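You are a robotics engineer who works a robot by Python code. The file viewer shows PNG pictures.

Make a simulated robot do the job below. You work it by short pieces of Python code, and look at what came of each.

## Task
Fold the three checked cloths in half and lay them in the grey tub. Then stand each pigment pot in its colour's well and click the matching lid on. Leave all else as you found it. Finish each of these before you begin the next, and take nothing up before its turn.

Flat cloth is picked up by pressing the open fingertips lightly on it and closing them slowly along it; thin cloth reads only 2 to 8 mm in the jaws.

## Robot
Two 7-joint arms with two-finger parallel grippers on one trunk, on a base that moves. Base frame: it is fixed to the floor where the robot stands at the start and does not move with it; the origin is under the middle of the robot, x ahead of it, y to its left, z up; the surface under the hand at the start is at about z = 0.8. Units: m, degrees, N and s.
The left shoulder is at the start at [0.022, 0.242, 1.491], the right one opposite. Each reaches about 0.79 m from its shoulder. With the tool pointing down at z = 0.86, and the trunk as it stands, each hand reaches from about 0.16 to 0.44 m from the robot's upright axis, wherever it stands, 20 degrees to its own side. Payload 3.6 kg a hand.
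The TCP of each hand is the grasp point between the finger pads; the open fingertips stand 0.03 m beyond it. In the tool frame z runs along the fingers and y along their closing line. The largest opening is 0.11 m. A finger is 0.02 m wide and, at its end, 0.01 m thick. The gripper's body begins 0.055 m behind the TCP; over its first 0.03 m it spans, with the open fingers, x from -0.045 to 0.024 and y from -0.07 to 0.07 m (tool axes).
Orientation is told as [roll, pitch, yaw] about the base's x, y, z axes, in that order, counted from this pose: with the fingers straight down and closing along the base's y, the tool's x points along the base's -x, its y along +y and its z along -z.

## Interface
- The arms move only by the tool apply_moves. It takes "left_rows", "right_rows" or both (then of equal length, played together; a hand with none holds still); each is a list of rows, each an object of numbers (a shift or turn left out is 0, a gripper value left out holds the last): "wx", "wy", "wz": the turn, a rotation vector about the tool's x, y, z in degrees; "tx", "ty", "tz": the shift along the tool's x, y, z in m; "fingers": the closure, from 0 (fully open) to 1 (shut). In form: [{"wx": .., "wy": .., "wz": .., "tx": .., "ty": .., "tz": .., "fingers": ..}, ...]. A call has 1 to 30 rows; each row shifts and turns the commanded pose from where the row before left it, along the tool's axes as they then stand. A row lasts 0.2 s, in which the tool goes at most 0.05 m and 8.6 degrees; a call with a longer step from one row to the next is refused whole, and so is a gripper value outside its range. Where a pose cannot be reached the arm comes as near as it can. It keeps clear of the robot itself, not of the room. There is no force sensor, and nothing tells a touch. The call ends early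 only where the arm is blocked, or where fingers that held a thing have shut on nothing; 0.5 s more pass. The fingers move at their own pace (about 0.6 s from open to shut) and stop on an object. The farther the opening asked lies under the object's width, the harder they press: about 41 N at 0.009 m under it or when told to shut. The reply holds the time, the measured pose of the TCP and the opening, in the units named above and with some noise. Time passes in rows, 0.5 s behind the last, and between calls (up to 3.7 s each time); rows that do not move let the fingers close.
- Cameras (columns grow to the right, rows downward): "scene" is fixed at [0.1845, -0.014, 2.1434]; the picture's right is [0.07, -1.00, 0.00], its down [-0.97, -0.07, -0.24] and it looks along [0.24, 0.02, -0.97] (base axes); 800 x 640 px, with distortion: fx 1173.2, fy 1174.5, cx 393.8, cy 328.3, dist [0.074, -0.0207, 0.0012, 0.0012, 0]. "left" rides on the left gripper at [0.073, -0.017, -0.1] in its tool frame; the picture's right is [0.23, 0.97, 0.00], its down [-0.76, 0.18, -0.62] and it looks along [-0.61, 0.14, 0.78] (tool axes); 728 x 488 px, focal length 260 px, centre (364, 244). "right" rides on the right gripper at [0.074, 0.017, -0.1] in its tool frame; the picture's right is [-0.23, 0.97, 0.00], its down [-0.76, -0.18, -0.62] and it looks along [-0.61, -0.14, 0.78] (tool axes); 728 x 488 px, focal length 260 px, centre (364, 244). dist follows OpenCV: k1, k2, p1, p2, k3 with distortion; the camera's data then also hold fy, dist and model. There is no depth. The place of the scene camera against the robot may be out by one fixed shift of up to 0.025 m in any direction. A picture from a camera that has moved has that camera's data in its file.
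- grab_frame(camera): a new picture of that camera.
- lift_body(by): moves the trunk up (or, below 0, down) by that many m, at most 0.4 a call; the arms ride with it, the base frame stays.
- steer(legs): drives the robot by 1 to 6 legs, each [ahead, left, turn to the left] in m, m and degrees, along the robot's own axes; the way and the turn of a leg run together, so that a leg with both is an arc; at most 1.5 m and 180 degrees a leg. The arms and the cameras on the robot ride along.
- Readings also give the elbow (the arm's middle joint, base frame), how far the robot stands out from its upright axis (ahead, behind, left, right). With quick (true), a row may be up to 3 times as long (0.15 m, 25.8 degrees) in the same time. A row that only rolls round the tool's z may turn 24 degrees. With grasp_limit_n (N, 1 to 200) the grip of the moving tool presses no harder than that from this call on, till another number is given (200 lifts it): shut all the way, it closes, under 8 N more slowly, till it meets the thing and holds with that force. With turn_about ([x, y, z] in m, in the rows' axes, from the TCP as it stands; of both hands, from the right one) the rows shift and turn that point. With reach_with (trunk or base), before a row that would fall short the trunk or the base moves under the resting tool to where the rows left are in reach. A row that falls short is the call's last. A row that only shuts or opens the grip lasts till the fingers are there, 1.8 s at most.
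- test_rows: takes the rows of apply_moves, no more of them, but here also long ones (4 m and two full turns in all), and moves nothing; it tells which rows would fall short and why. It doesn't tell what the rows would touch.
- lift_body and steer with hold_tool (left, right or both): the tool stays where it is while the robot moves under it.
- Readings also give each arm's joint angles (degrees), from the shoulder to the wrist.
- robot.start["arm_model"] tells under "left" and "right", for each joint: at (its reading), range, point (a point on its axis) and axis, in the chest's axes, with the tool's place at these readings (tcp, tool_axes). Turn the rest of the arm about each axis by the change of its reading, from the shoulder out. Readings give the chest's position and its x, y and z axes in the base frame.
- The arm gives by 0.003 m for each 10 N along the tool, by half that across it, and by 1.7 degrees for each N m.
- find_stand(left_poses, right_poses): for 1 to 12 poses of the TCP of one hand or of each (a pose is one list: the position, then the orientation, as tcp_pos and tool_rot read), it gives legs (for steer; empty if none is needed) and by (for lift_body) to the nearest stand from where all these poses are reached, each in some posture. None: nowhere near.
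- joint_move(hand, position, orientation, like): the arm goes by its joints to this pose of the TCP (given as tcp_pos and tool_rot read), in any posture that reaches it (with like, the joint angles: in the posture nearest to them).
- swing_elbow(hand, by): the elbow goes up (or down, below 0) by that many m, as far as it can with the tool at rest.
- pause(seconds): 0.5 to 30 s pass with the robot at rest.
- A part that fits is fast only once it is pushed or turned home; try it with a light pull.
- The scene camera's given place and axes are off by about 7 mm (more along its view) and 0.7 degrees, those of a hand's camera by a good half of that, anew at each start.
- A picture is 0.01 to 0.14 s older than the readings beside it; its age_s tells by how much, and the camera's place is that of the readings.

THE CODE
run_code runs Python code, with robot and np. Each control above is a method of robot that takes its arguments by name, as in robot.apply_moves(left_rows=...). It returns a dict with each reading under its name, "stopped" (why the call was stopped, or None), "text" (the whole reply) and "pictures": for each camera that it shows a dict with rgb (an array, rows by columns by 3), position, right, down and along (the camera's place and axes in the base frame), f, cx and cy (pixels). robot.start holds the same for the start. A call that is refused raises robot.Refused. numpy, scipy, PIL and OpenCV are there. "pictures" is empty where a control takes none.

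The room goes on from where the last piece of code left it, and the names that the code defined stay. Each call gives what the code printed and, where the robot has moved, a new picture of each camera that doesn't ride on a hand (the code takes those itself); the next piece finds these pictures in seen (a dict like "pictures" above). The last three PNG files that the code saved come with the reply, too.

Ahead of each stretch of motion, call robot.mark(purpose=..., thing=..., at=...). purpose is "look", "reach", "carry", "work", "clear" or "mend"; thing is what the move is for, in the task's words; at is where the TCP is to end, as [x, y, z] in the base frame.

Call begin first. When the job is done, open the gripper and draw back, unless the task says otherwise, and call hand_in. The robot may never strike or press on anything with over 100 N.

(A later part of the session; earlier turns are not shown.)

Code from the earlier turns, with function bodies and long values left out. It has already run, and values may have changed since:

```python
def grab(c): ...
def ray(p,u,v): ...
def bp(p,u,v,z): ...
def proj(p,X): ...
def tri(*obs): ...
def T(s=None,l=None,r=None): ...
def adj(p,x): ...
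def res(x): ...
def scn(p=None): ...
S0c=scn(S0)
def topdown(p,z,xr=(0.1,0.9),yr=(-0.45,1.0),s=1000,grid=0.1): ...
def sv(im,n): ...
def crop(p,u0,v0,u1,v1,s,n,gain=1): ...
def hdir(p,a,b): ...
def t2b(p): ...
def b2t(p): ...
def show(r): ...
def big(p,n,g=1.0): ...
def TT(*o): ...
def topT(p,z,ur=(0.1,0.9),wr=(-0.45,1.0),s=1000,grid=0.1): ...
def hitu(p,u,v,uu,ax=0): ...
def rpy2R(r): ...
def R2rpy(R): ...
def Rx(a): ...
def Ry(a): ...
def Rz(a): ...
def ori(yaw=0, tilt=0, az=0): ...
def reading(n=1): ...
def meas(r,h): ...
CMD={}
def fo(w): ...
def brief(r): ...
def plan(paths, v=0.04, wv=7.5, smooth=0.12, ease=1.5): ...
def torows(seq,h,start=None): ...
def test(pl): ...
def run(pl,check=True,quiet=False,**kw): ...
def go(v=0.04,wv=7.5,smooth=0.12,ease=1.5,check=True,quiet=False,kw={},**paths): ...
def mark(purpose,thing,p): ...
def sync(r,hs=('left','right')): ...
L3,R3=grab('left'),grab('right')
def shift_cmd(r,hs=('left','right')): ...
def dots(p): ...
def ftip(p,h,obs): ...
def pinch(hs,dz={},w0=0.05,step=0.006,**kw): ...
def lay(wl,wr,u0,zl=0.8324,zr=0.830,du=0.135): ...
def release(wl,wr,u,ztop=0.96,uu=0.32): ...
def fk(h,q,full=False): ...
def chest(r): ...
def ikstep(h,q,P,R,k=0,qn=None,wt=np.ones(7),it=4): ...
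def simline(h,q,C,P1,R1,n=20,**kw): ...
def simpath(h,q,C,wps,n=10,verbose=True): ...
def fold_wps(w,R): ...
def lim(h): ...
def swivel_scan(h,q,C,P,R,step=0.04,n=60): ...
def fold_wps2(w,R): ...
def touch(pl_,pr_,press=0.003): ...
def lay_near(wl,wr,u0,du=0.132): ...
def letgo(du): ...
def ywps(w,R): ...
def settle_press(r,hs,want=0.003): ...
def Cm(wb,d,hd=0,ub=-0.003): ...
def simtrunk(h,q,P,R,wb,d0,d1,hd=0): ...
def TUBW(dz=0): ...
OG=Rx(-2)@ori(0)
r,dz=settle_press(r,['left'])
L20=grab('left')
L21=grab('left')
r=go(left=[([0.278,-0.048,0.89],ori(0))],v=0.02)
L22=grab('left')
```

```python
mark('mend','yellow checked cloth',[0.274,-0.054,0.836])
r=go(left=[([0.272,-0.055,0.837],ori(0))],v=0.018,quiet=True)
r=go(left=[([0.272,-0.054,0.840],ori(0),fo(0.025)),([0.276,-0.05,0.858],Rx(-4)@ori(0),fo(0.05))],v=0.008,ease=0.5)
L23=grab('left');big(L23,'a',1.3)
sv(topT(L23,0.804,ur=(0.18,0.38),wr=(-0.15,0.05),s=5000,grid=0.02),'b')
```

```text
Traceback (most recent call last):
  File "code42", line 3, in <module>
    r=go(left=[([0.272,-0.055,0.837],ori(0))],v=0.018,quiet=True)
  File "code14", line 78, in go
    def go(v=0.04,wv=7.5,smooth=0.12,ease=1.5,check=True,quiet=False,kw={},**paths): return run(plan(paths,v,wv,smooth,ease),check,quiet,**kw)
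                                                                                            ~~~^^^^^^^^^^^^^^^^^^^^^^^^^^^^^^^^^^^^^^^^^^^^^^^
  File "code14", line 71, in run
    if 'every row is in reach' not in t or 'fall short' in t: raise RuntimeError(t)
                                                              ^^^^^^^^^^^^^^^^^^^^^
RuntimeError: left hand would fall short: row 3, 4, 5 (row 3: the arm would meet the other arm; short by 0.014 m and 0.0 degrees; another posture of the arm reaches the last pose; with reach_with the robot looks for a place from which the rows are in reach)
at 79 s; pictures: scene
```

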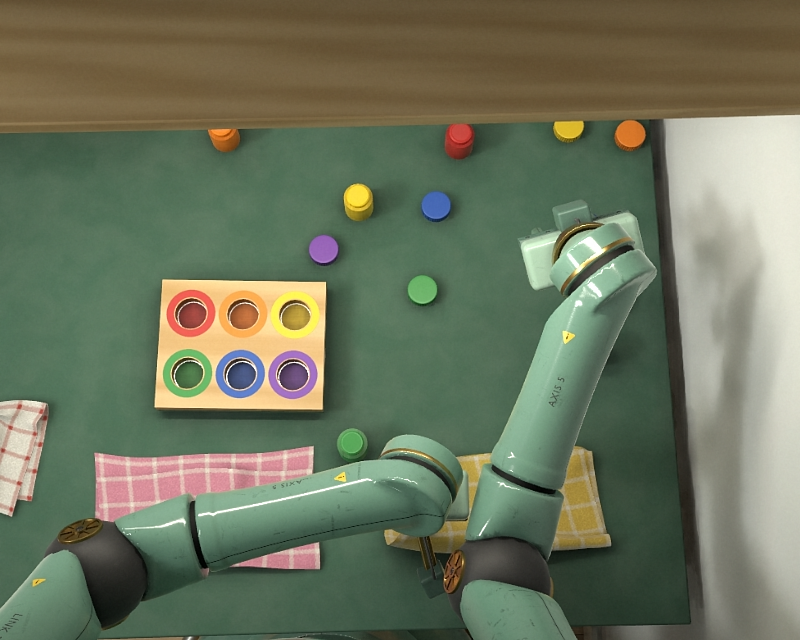

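```python
sc=swivel_scan('right',r['right_joint angles'],chest(r),*CMD['right']);lo=min(sc,key=lambda x:x[1][2]);print(lo)
if lo[1][1]>-0.27:
    r=robot.swing_elbow(hand='right',by=-0.025);brief(r)
    r=go(left=[([0.272,-0.055,0.837],ori(0))],v=0.018,quiet=True)
    r=go(left=[([0.272,-0.054,0.840],ori(0),fo(0.025)),([0.276,-0.05,0.858],Rx(-4)@ori(0),fo(0.05))],v=0.008,ease=0.5)
    L23=grab('left');big(L23,'a',1.3)
    sv(topT(L23,0.804,ur=(0.18,0.38),wr=(-0.15,0.05),s=5000,grid=0.02),'b')
```

```text
(array([ 24.1133,   2.1054,   5.6963,  89.4173, 151.8505, 100.1396, 128.4488]), array([ 0.1732, -0.1907,  1.0614]), np.float64(12.149470653014617))
left p [ 0.2775 -0.0485  0.8904] err mm [-0.5 -0.5  0.4] rot err 0.2 w 0.0024 elb [0.205 0.232 1.091] q [36.5, -8.7, -78.8, 77.5, 69.0, -113.5, 116.0]
right p [ 0.5398 -0.2207  0.97  ] err mm [-0.2 -0.7  0. ] rot err 0.2 w 0.0449 elb [ 0.176 -0.168  1.063] q [24.7, -2.4, 10.8, 89.6, 147.8, 100.5, 123.3]
t 79.9 base [-0.0046  0.0648] hd 0.2 chest [0.0119 0.0652 1.3411] pitch 2.6 out [0.58, 0.29, 0.3, 0.35]
left p [ 0.2753 -0.0502  0.8579] err mm [-0.7 -0.2 -0.1] rot err 0.2 w 0.0503 elb [0.2   0.24  1.085] q [35.2, -7.1, -81.0, 74.5, 62.9, -100.8, 109.1]
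right p [ 0.5399 -0.2209  0.9699] err mm [-0.1 -0.9 -0.1] rot err 0.2 w 0.0449 elb [ 0.176 -0.169  1.062] q [24.7, -2.4, 10.8, 89.6, 147.8, 100.5, 123.3]
t 82.7 base [-0.0046  0.0648] hd 0.2 chest [0.012  0.065  1.3409] pitch 2.6 out [0.58, 0.29, 0.3, 0.35]
at 83 s; pictures: scene, a.png, b.png
```

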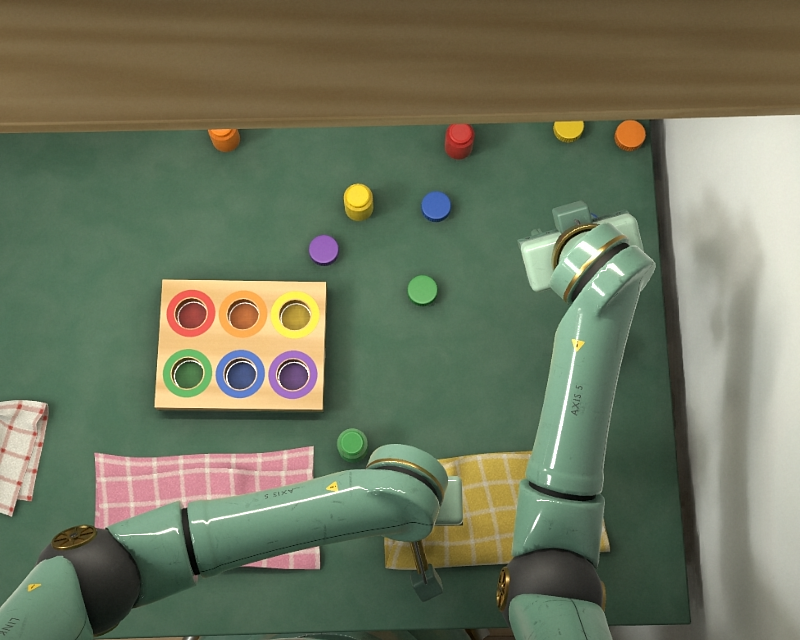

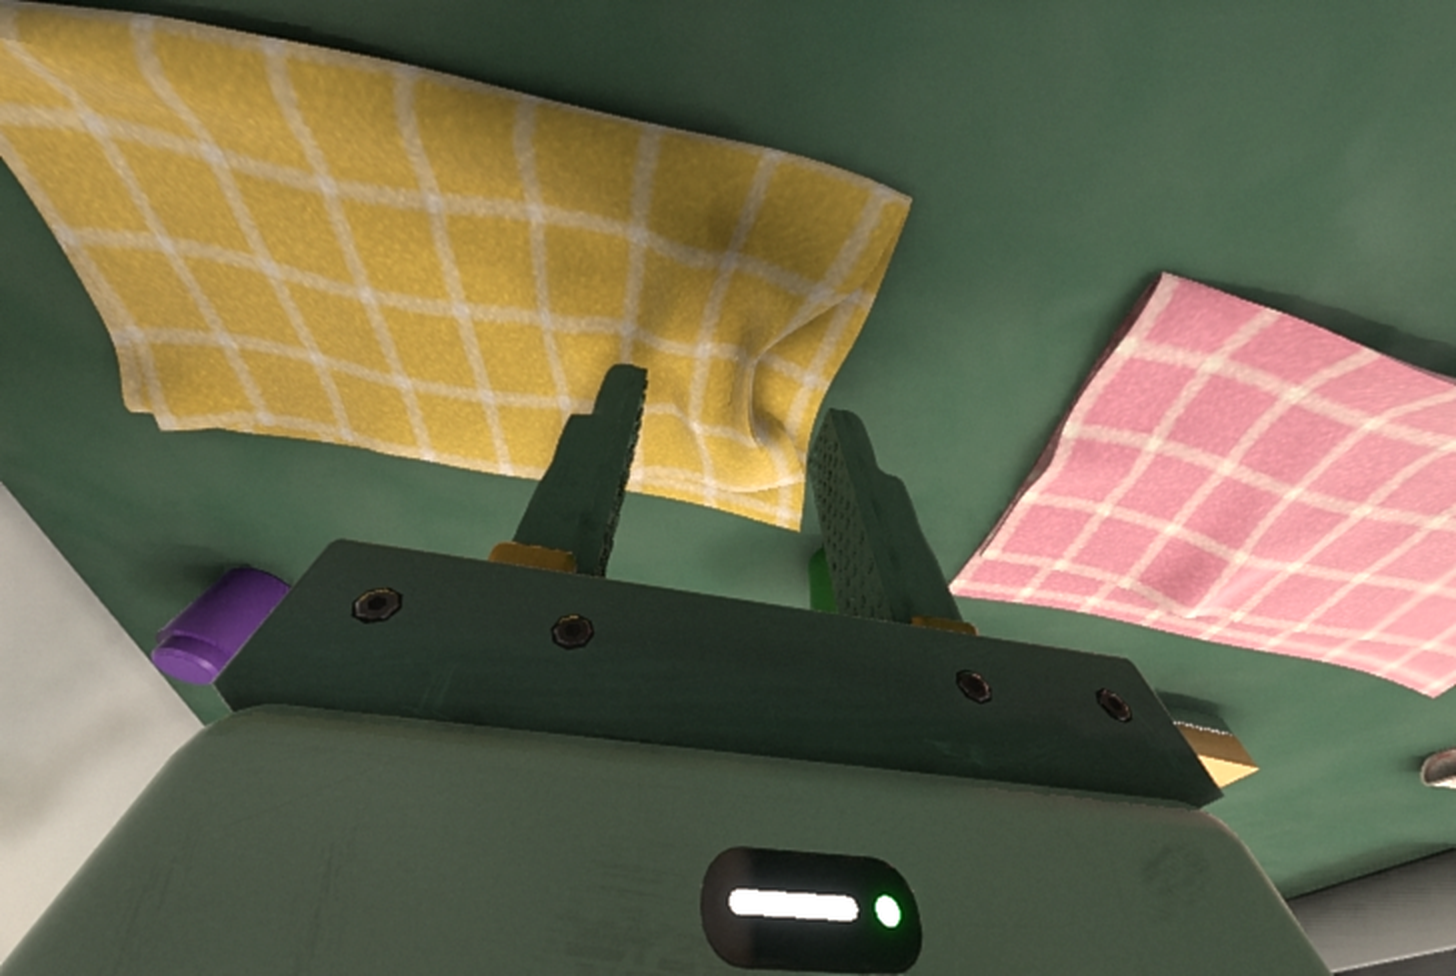

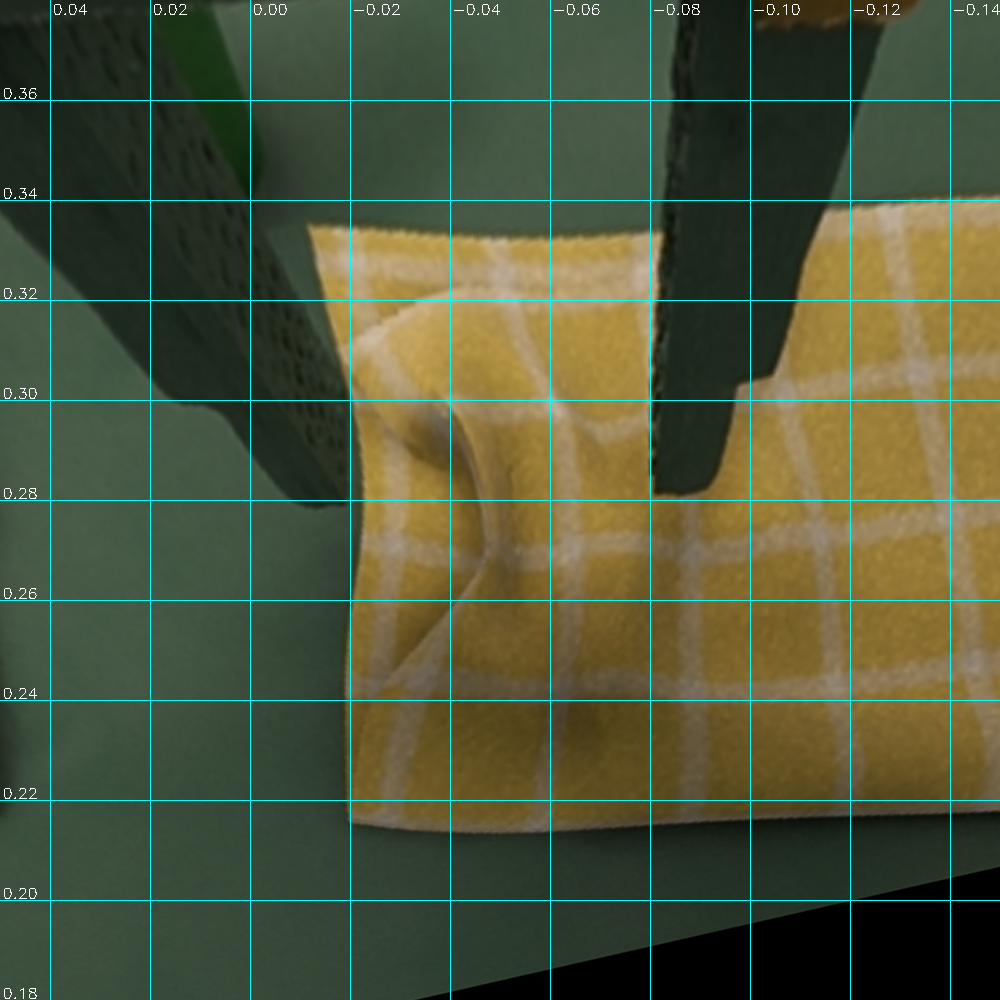

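```python
def sweep_pose(u,win,d,phi,zc,press,yaw=0):
    s=np.sin(np.radians(phi));off=Rz(yaw)@np.array([0,d/2+0.03*s,0])
    return (np.array([u,win,zc+(d/2+0.004)*s-0.03*(1-np.cos(np.radians(phi)))-press])+off,Rz(yaw)@Rx(-phi)@ori(0),fo(d))
def sweep_down(u,win,d0=0.045,zc=0.8315,yaw=0):
    p,R,f=sweep_pose(u,win,d0,4.5,zc,0.0035,yaw)
    return go(left=[(p+[0,0,0.012],R,f),(p,R,f)],v=[0.03,0.007],smooth=0.05)
def sweep(u,win,d0=0.045,zc=0.8315,yaw=0):
    ds=list(np.arange(d0-0.004,0.0125,-0.004));seq=[sweep_pose(u,win,d,np.interp(d,[0.005,d0],[9.5,4.5]),zc,0.0035,yaw) for d in ds]
    for d in(0.008,0.004,0.004):
        p,R,f=sweep_pose(u,win,d,9.5,zc,0.0035,yaw);seq.append((p,R,1.0))
    return run({'left':seq})
r=sweep_down(0.277,-0.074)
L24=grab('left')
print(meas(r,'left')[0][2]-CMD['left'][0][2])
if meas(r,'left')[0][2]-CMD['left'][0][2]>0.002:
    r=sweep(0.277,-0.074);L25=grab('left');crop(L25,200,60,520,330,4,'b',1.2)
crop(L24,200,60,520,330,4,'a',1.2)
```

```text
left p [ 0.2763 -0.0497  0.8333] err mm [-0.7 -0.5  3.3] rot err 0.6 w 0.0445 elb [0.195 0.235 1.084] q [34.3, -8.2, -81.7, 68.7, 59.9, -94.7, 104.7]
right p [ 0.5394 -0.2206  0.9702] err mm [-0.6 -0.6  0.2] rot err 0.1 w 0.0449 elb [ 0.176 -0.169  1.062] q [24.7, -2.4, 10.8, 89.6, 147.8, 100.5, 123.3]
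t 83.9 base [-0.0046  0.0648] hd 0.2 chest [0.0112 0.0653 1.3413] pitch 2.6 out [0.58, 0.29, 0.3, 0.35]
0.0033133139512182552
left p [ 0.2767 -0.064   0.8326] err mm [-0.3  3.   4. ] rot err 0.8 w 0.0048 elb [0.193 0.234 1.082] q [33.8, -8.3, -81.2, 68.2, 57.9, -88.4, 101.0]
right p [ 0.5392 -0.2196  0.9706] err mm [-0.8  0.4  0.6] rot err 0.1 w 0.0449 elb [ 0.176 -0.169  1.062] q [24.7, -2.4, 10.8, 89.6, 147.8, 100.5, 123.3]
t 86.3 base [-0.0046  0.0649] hd 0.2 chest [0.0111 0.0667 1.341 ] pitch 2.6 out [0.58, 0.29, 0.3, 0.34]
at 87 s; pictures: scene, b.png, a.png
```

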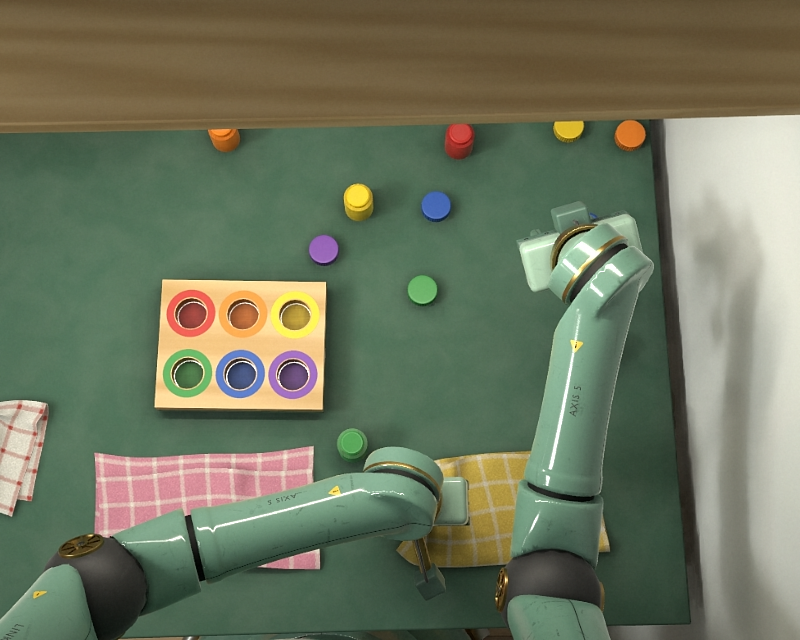

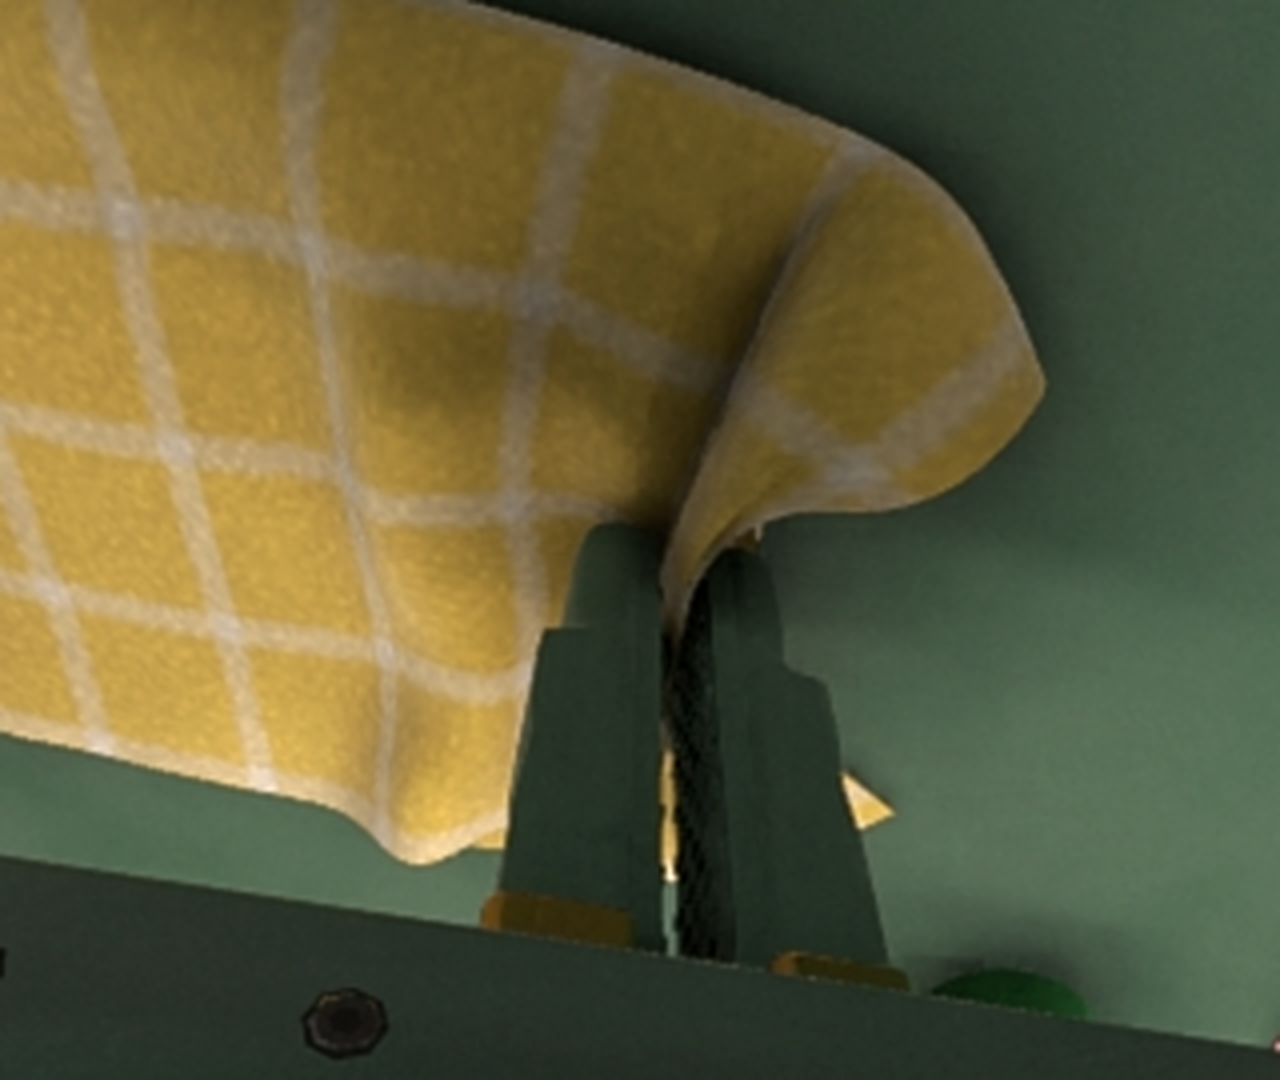

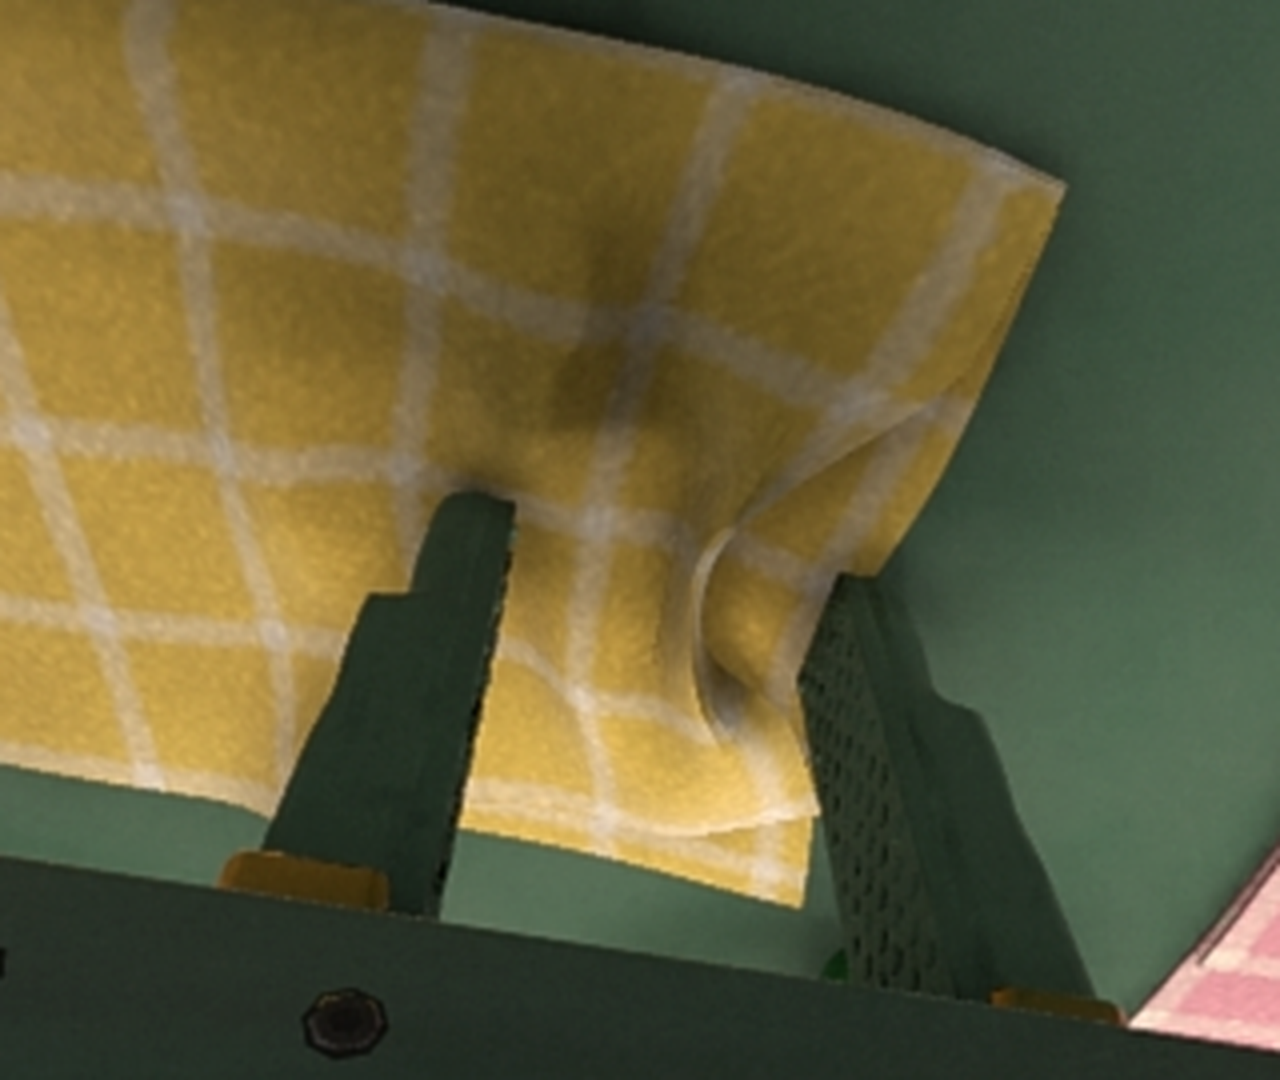

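```python
mark('carry','yellow checked cloth',[0.712,0.59,0.848])
r=go(left=[([0.277,-0.058,0.90],Rx(-3)@ori(0))],v=0.022)
L26=grab('left');big(L26,'a',1.3)
```

```text
left p [ 0.2767 -0.0583  0.8998] err mm [-0.3 -0.3 -0.2] rot err 0.1 w 0.0027 elb [0.21  0.233 1.093] q [37.5, -8.4, -79.2, 79.6, 69.4, -111.4, 116.3]
right p [ 0.5397 -0.2207  0.97  ] err mm [-0.3 -0.7  0. ] rot err 0.2 w 0.0449 elb [ 0.176 -0.169  1.062] q [24.8, -2.4, 10.8, 89.7, 147.8, 100.7, 123.2]
t 88.3 base [-0.0046  0.0648] hd 0.2 chest [0.0122 0.0652 1.3406] pitch 2.6 out [0.58, 0.29, 0.3, 0.35]
at 88 s; pictures: scene, a.png
```

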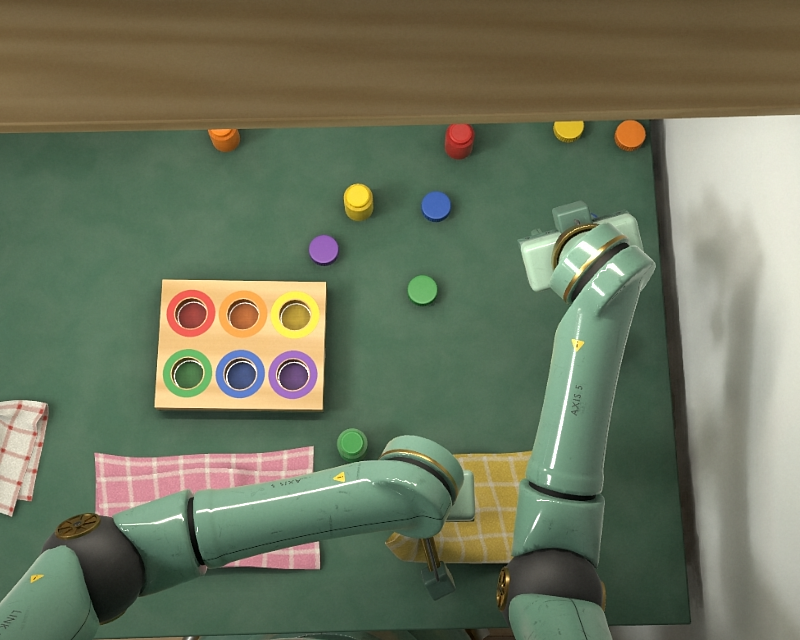

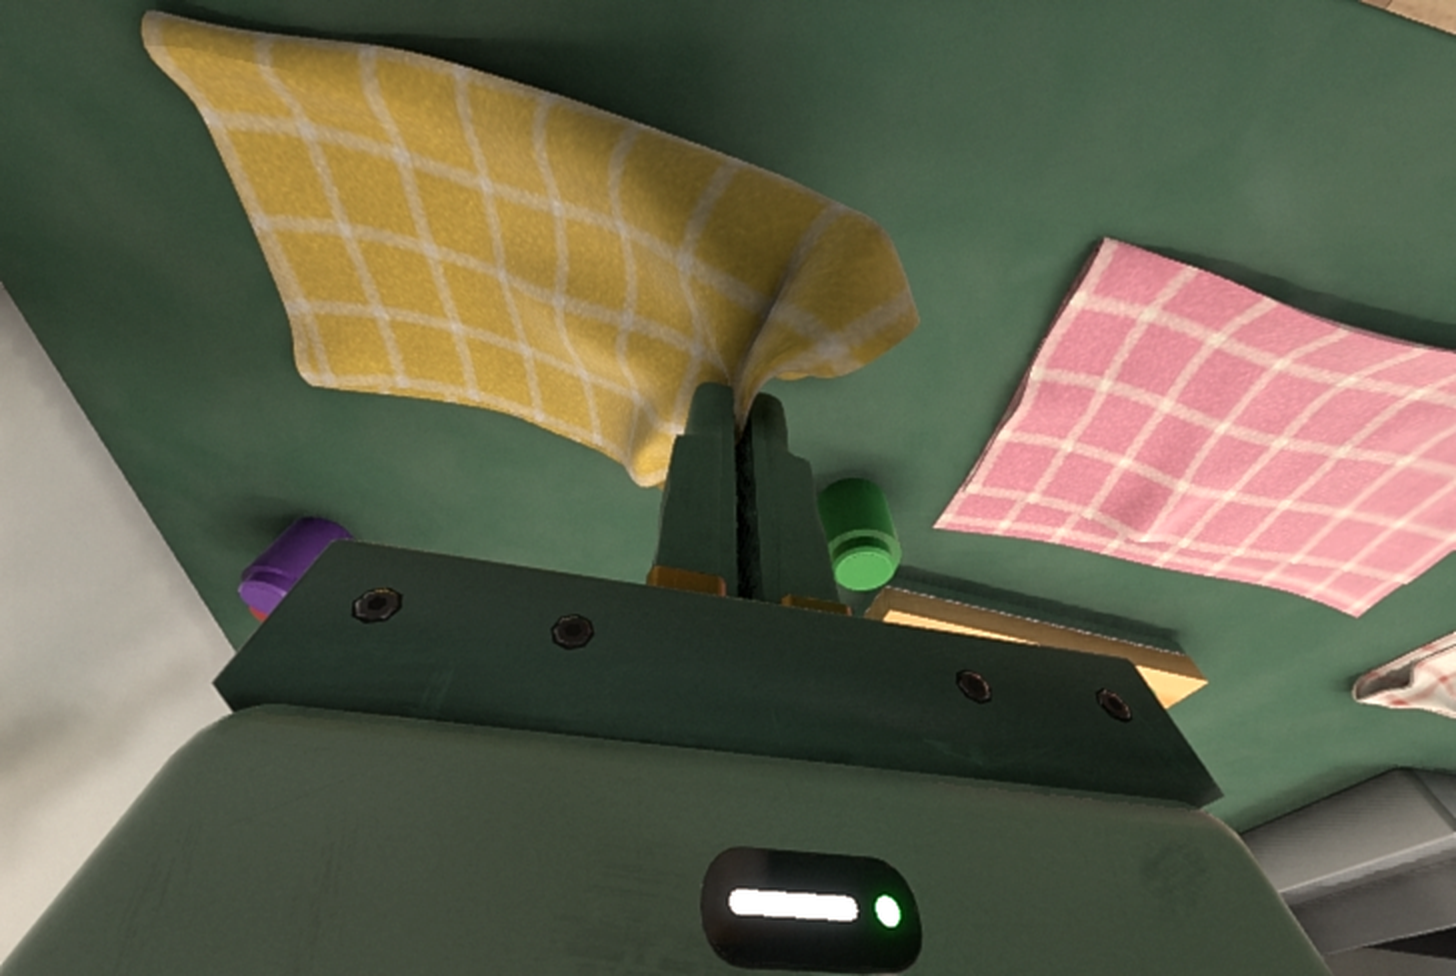

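```python
wp=[([0.277,-0.055,1.0],ori(0,4,-90)),([0.285,-0.05,1.115],ori(-8,16,-70)),([0.38,0.10,1.125],ori(-50,25,-20)),([0.47,0.265,1.115],ori(-90,32))]
simpath('left',r['left_joint angles'],chest(r),wp)
pl=plan({'left':wp},v=[0.03,0.03,0.04,0.04],smooth=0.05);print(len(pl['left']),test(pl))
r=run(pl)
L27=grab('left');R27=grab('right');big(L27,'a',1.2);big(R27,'b')
```

```text
left [ 0.277 -0.055  1.   ] q [  45.   -8.  -75.   94.   90. -132.  135.] elb [0.241 0.236 1.118] err 0.000
   left [ 0.285 -0.05   1.115] q [  55.   -5.  -69.  111.  102. -137.  139.] elb [0.282 0.253 1.16 ] err 0.000
   left [0.38  0.1   1.125] q [  49.   15.  -56.  125.   97. -150.   86.] elb [0.264 0.366 1.139] err 0.000
   left [0.47  0.265 1.115] q [  37.   30.  -33.  121.   74. -131.    0.] elb [0.207 0.45  1.123] err 0.000
21 every row is in reach
left p [0.4691 0.2652 1.1156] err mm [-0.9  0.2  0.6] rot err 0.2 w 0.0027 elb [0.22  0.492 1.172] q [46.4, 39.9, -46.8, 121.4, 76.2, -119.4, 5.2]
right p [ 0.5397 -0.2206  0.9699] err mm [-0.3 -0.6 -0.1] rot err 0.2 w 0.0449 elb [ 0.176 -0.169  1.063] q [24.7, -2.4, 10.9, 89.6, 147.8, 100.5, 123.3]
t 92.9 base [-0.0046  0.0648] hd 0.2 chest [0.0117 0.0654 1.3413] pitch 2.6 out [0.58, 0.29, 0.5, 0.35]
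at 93 s; pictures: scene, a.png, b.png
```

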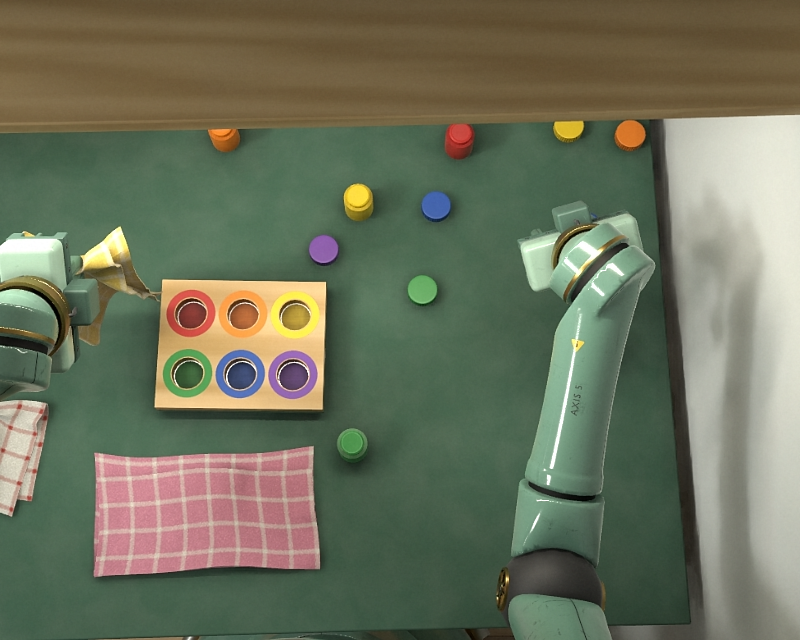

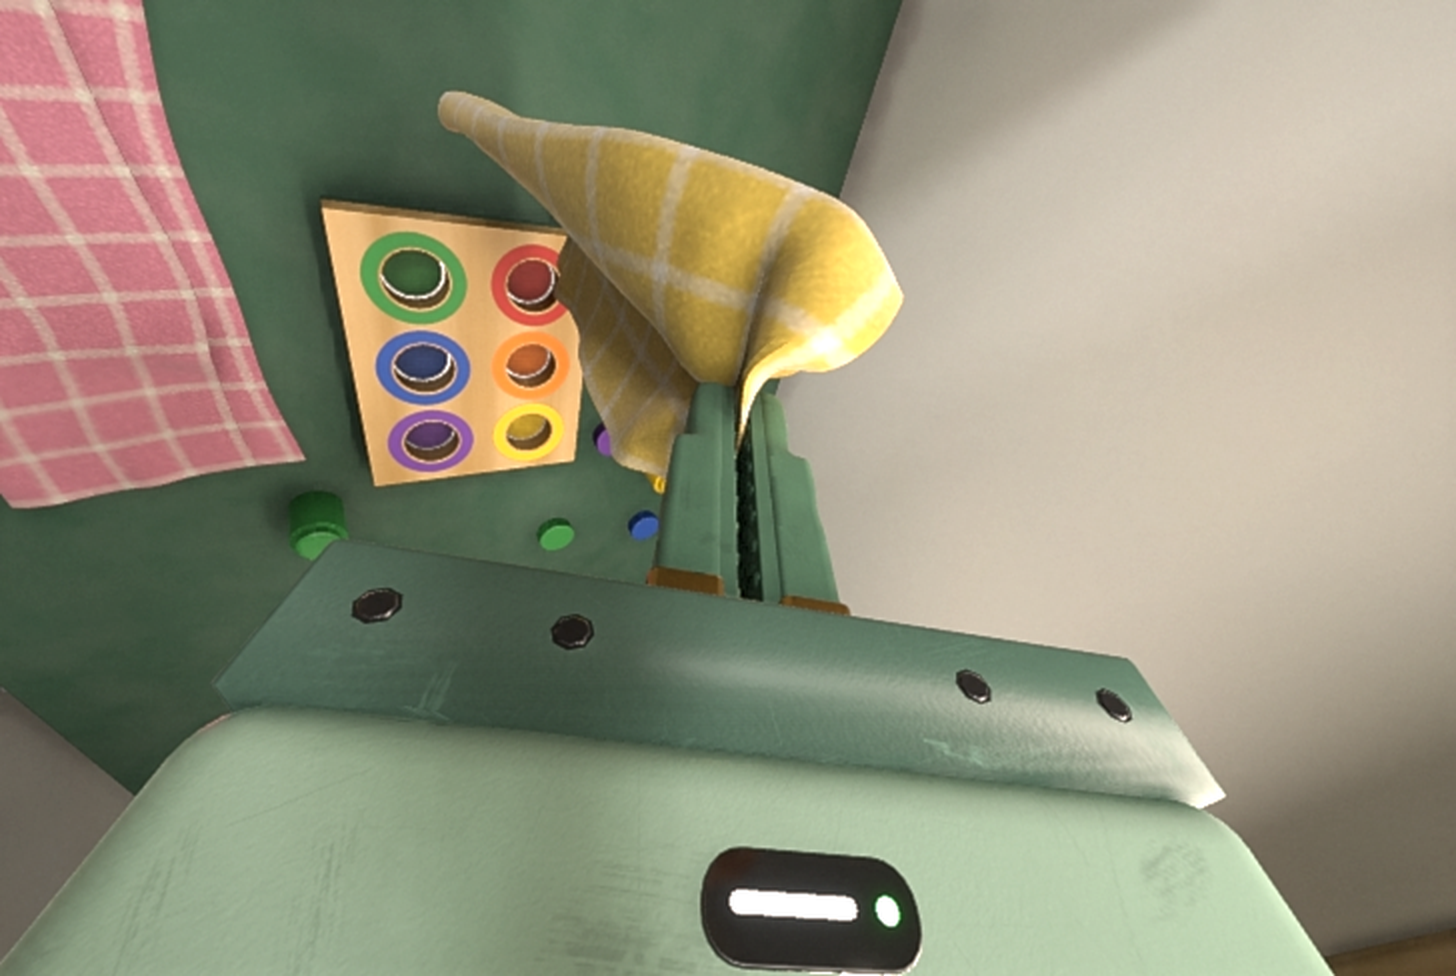

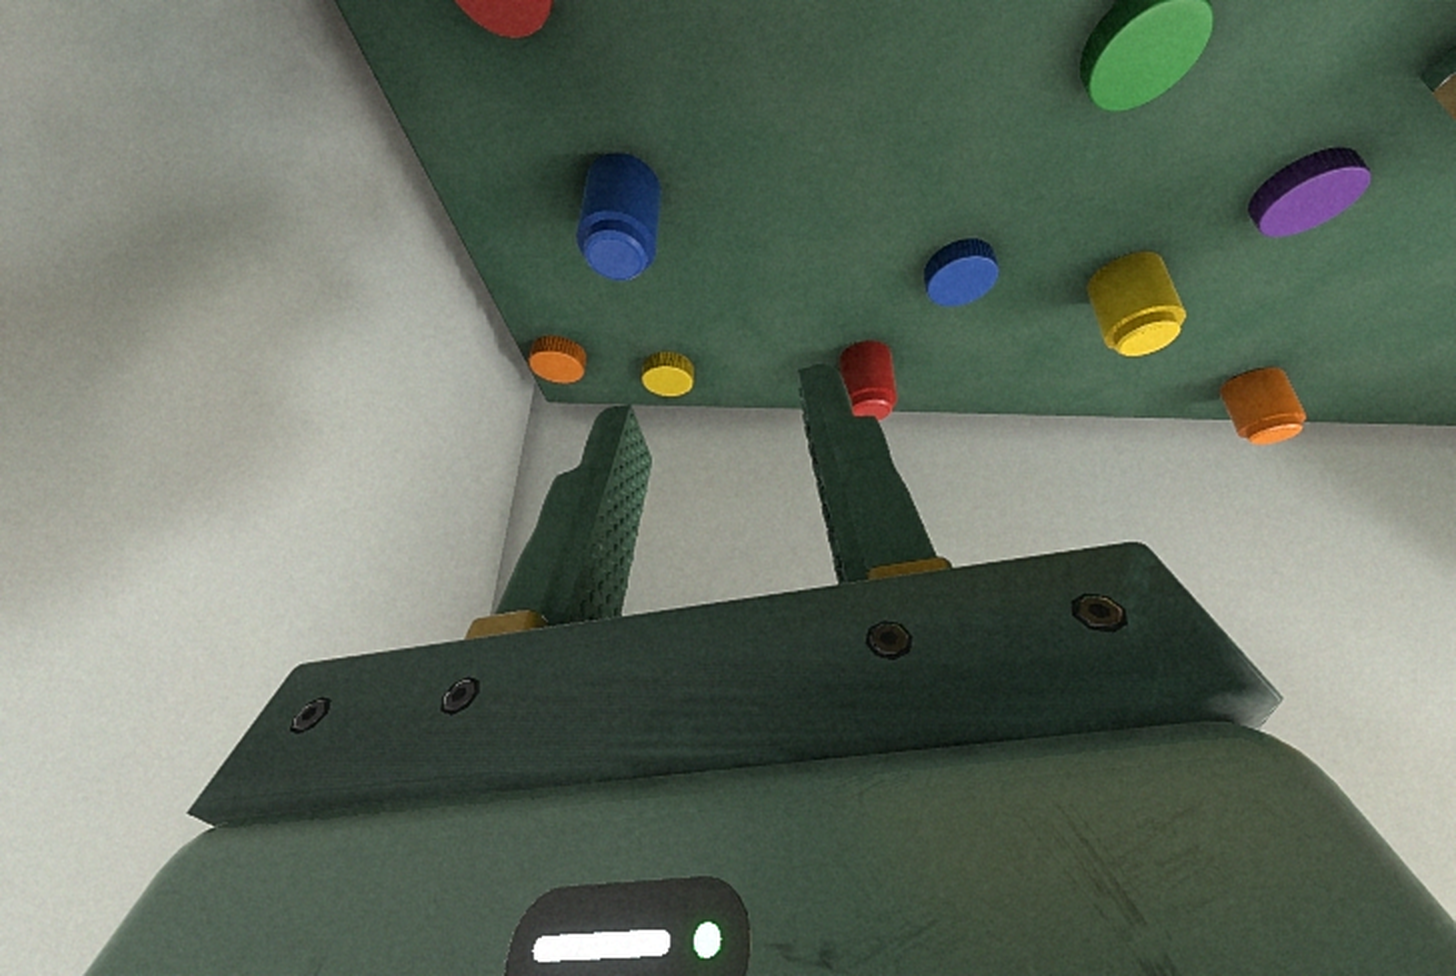

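```python
o,d1=ray(S0c,0,132);_,d2=ray(S0c,799,115);n=np.cross(d1,d2)
for u,v in[(1330,962),(1456,930)]:
    o2,d=ray(L27,u/2,v/2);t=n@(o-o2)/(n@d);print(b2t(o2+t*d),hitu(L27,u/2,v/2,0.80))
crop(L27,628,428,728,488,8,'b',1.5)
r=robot.steer(legs=[[0.0,0.32,0]]);sync(r);brief(r)
L28=grab('left');R28=grab('right');big(L28,'a',1.2);big(R28,'c')
```

```text
[0.5524 0.2199 1.258 ] [0.8    0.0254 1.3668]
[0.5526 0.2461 1.2576] [0.8    0.0949 1.3654]
left p [0.4703 0.5764 1.1153] err mm [0. 0. 0.] rot err 0.0 w 0.0027 elb [0.223 0.803 1.172] q [46.4, 39.9, -46.8, 121.4, 76.2, -119.4, 5.3]
right p [0.5388 0.0904 0.9701] err mm [0. 0. 0.] rot err 0.0 w 0.0449 elb [0.175 0.143 1.063] q [24.7, -2.4, 10.9, 89.6, 147.8, 100.5, 123.3]
t 98.2 base [-0.0056  0.3777] hd -0.1 chest [0.0121 0.3793 1.3412] pitch 2.6 out [0.58, 0.29, 0.5, 0.35]
at 99 s; pictures: scene, b.png, a.png, c.png
```

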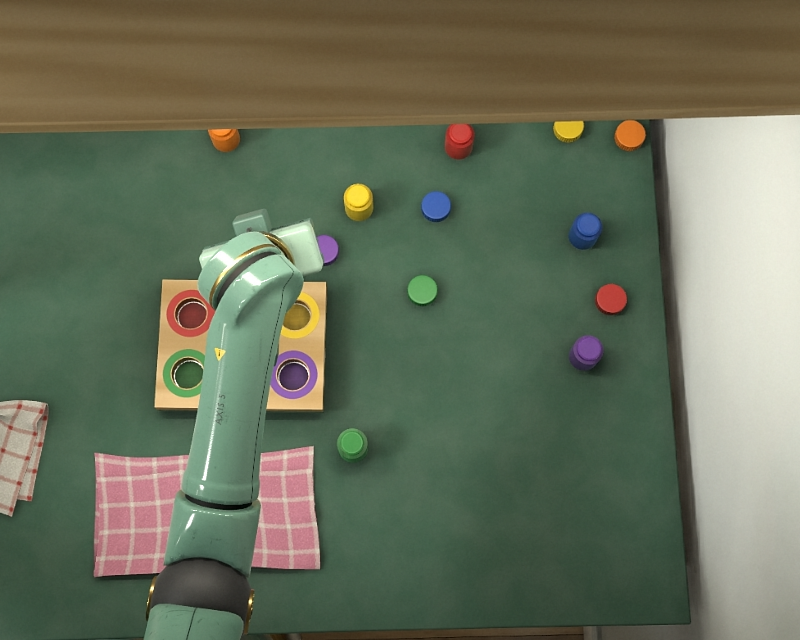

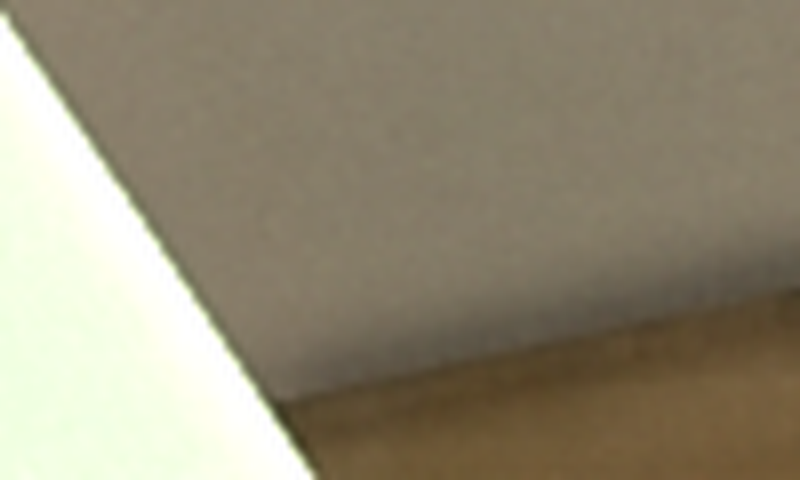

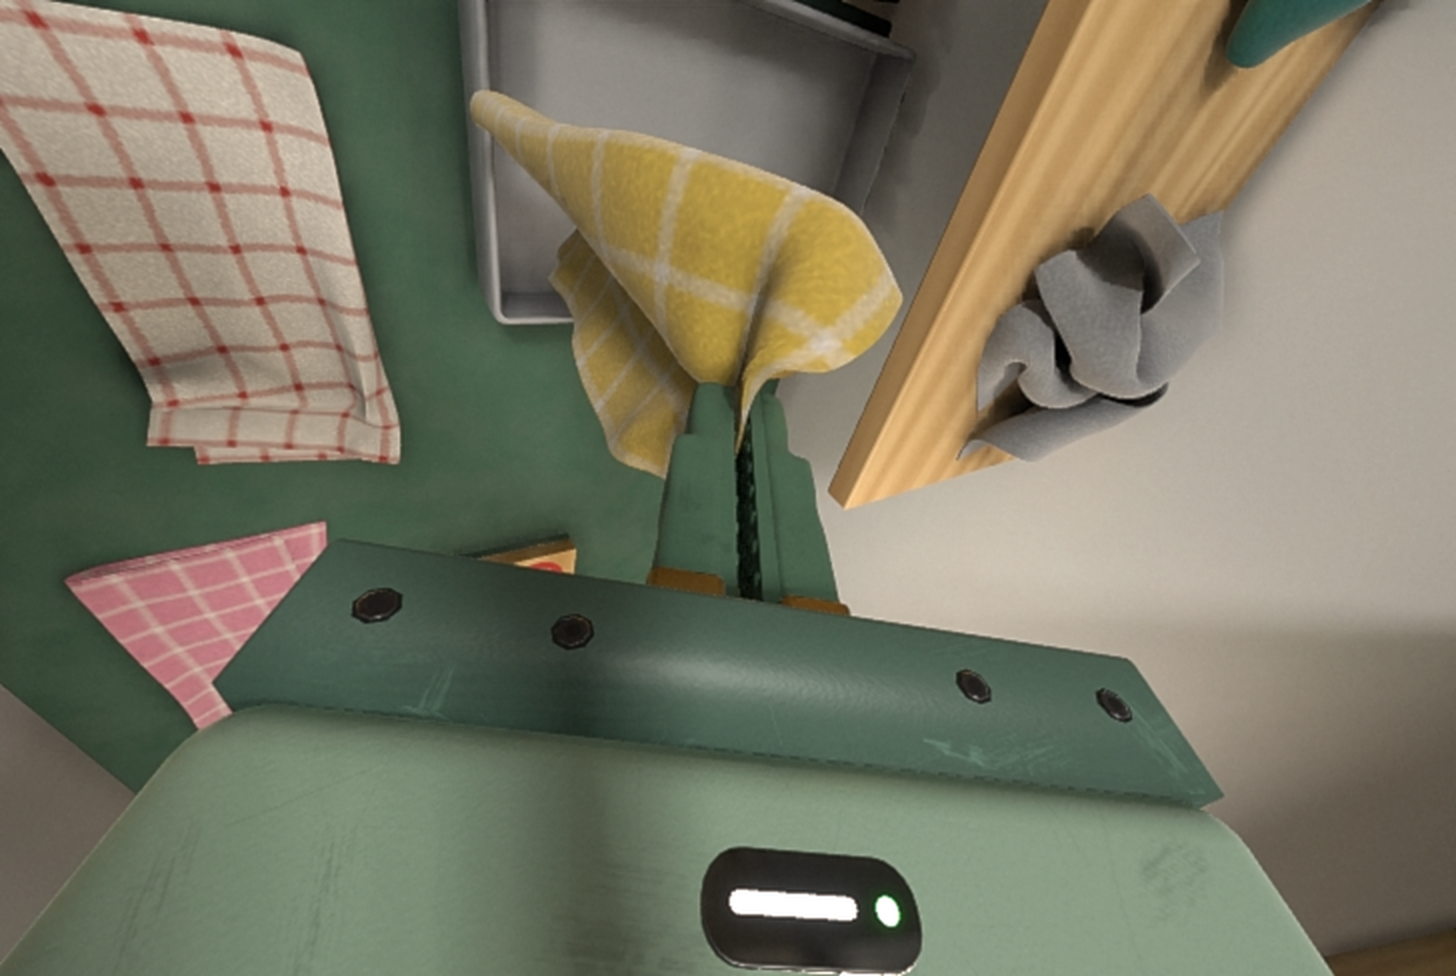

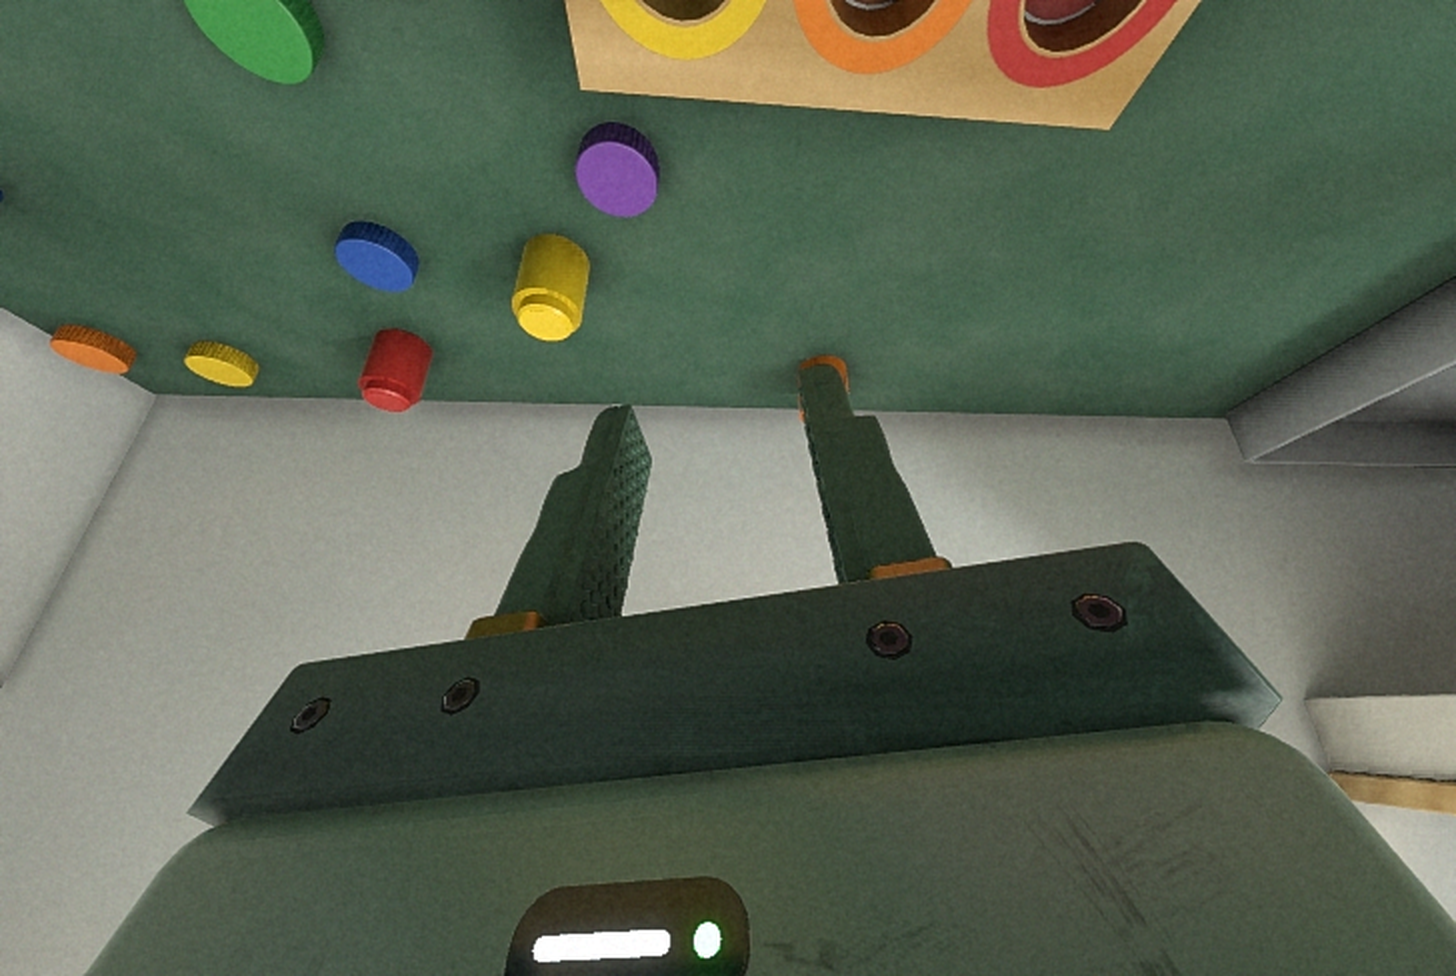

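```python
print('shelf corner',TT((L28,829,491),(L3,1428,855)),hitu(L28,829/2,491/2,1.056,2),hitu(L28,1050/2,0,1.056,2))
print('tub NR',hitu(L28,497/2,321/2,0.843,2),'FL',hitu(L28,914/2,55/2,0.843,2),'near rim',hitu(L28,474/2,0,0.843,2))
print('cloth tail',TT((L28,480,110),(L28,480,110))[0] if 0 else [hitu(L28,240,55,z,2) for z in(0.86,0.88,0.9)],[hitu(L28,277,140,z,2) for z in(0.86,0.88,0.9)])
r=robot.lift_body(by=-0.15,hold_tool='both');brief(r)
o=simpath('left',r['left_joint angles'],chest(r),TUBW())
```

```text
shelf corner (array([0.5997, 0.4871, 1.0543]), array([0.0005, 0.0005])) [0.5975 0.4884 1.056 ] [0.5972 0.6877 1.056 ]
tub NR [0.4798 0.4898 0.843 ] FL [0.7751 0.6883 0.843 ] near rim [0.4769 0.6479 0.843 ]
cloth tail [array([0.4731, 0.6071, 0.86  ]), array([0.4689, 0.6096, 0.88  ]), array([0.4647, 0.6121, 0.9   ])] [array([0.5112, 0.5242, 0.86  ]), array([0.5047, 0.5317, 0.88  ]), array([0.4981, 0.5392, 0.9   ])]
left p [0.4701 0.5755 1.1159] err mm [-0.2 -1.   0.6] rot err 0.1 w 0.0027 elb [0.302 0.821 1.138] q [81.3, 44.5, -51.4, 128.0, 117.1, -140.1, 31.0]
right p [0.5382 0.0899 0.971 ] err mm [-0.7 -0.5  0.9] rot err 0.2 w 0.0449 elb [0.24  0.062 0.94 ] q [37.7, 13.8, -2.2, 110.9, 137.6, 144.5, 115.3]
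t 103.4 base [-0.0056  0.3774] hd -0.1 chest [0.0472 0.3779 1.1924] pitch 8.2 out [0.57, 0.29, 0.52, 0.37]
   left [0.48  0.59  1.065] q [  69.   45.  -47.  127.  107. -137.   23.] elb [0.284 0.824 1.092] err 0.000
   left [0.505 0.59  1.01 ] q [  53.   41.  -41.  126.   79. -124.    6.] elb [0.257 0.81  1.029] err 0.000
   left [0.555 0.59  0.945] q [ 44.  39. -44. 116.  47. -96. -11.] elb [0.233 0.799 0.994] err 0.000
   left [0.6   0.59  0.905] q [ 44.  35. -47. 103.  36. -80. -17.] elb [0.242 0.782 0.986] err 0.000
   left [0.65 0.59 0.87] q [ 49.  30. -50.  85.  31. -67. -24.] elb [0.266 0.754 0.988] err 0.000
   left [0.712 0.59  0.848] q [ 57.  21. -53.  61.  30. -52. -33.] elb [0.305 0.709 1.007] err 0.000
at 104 s; pictures: scene
```

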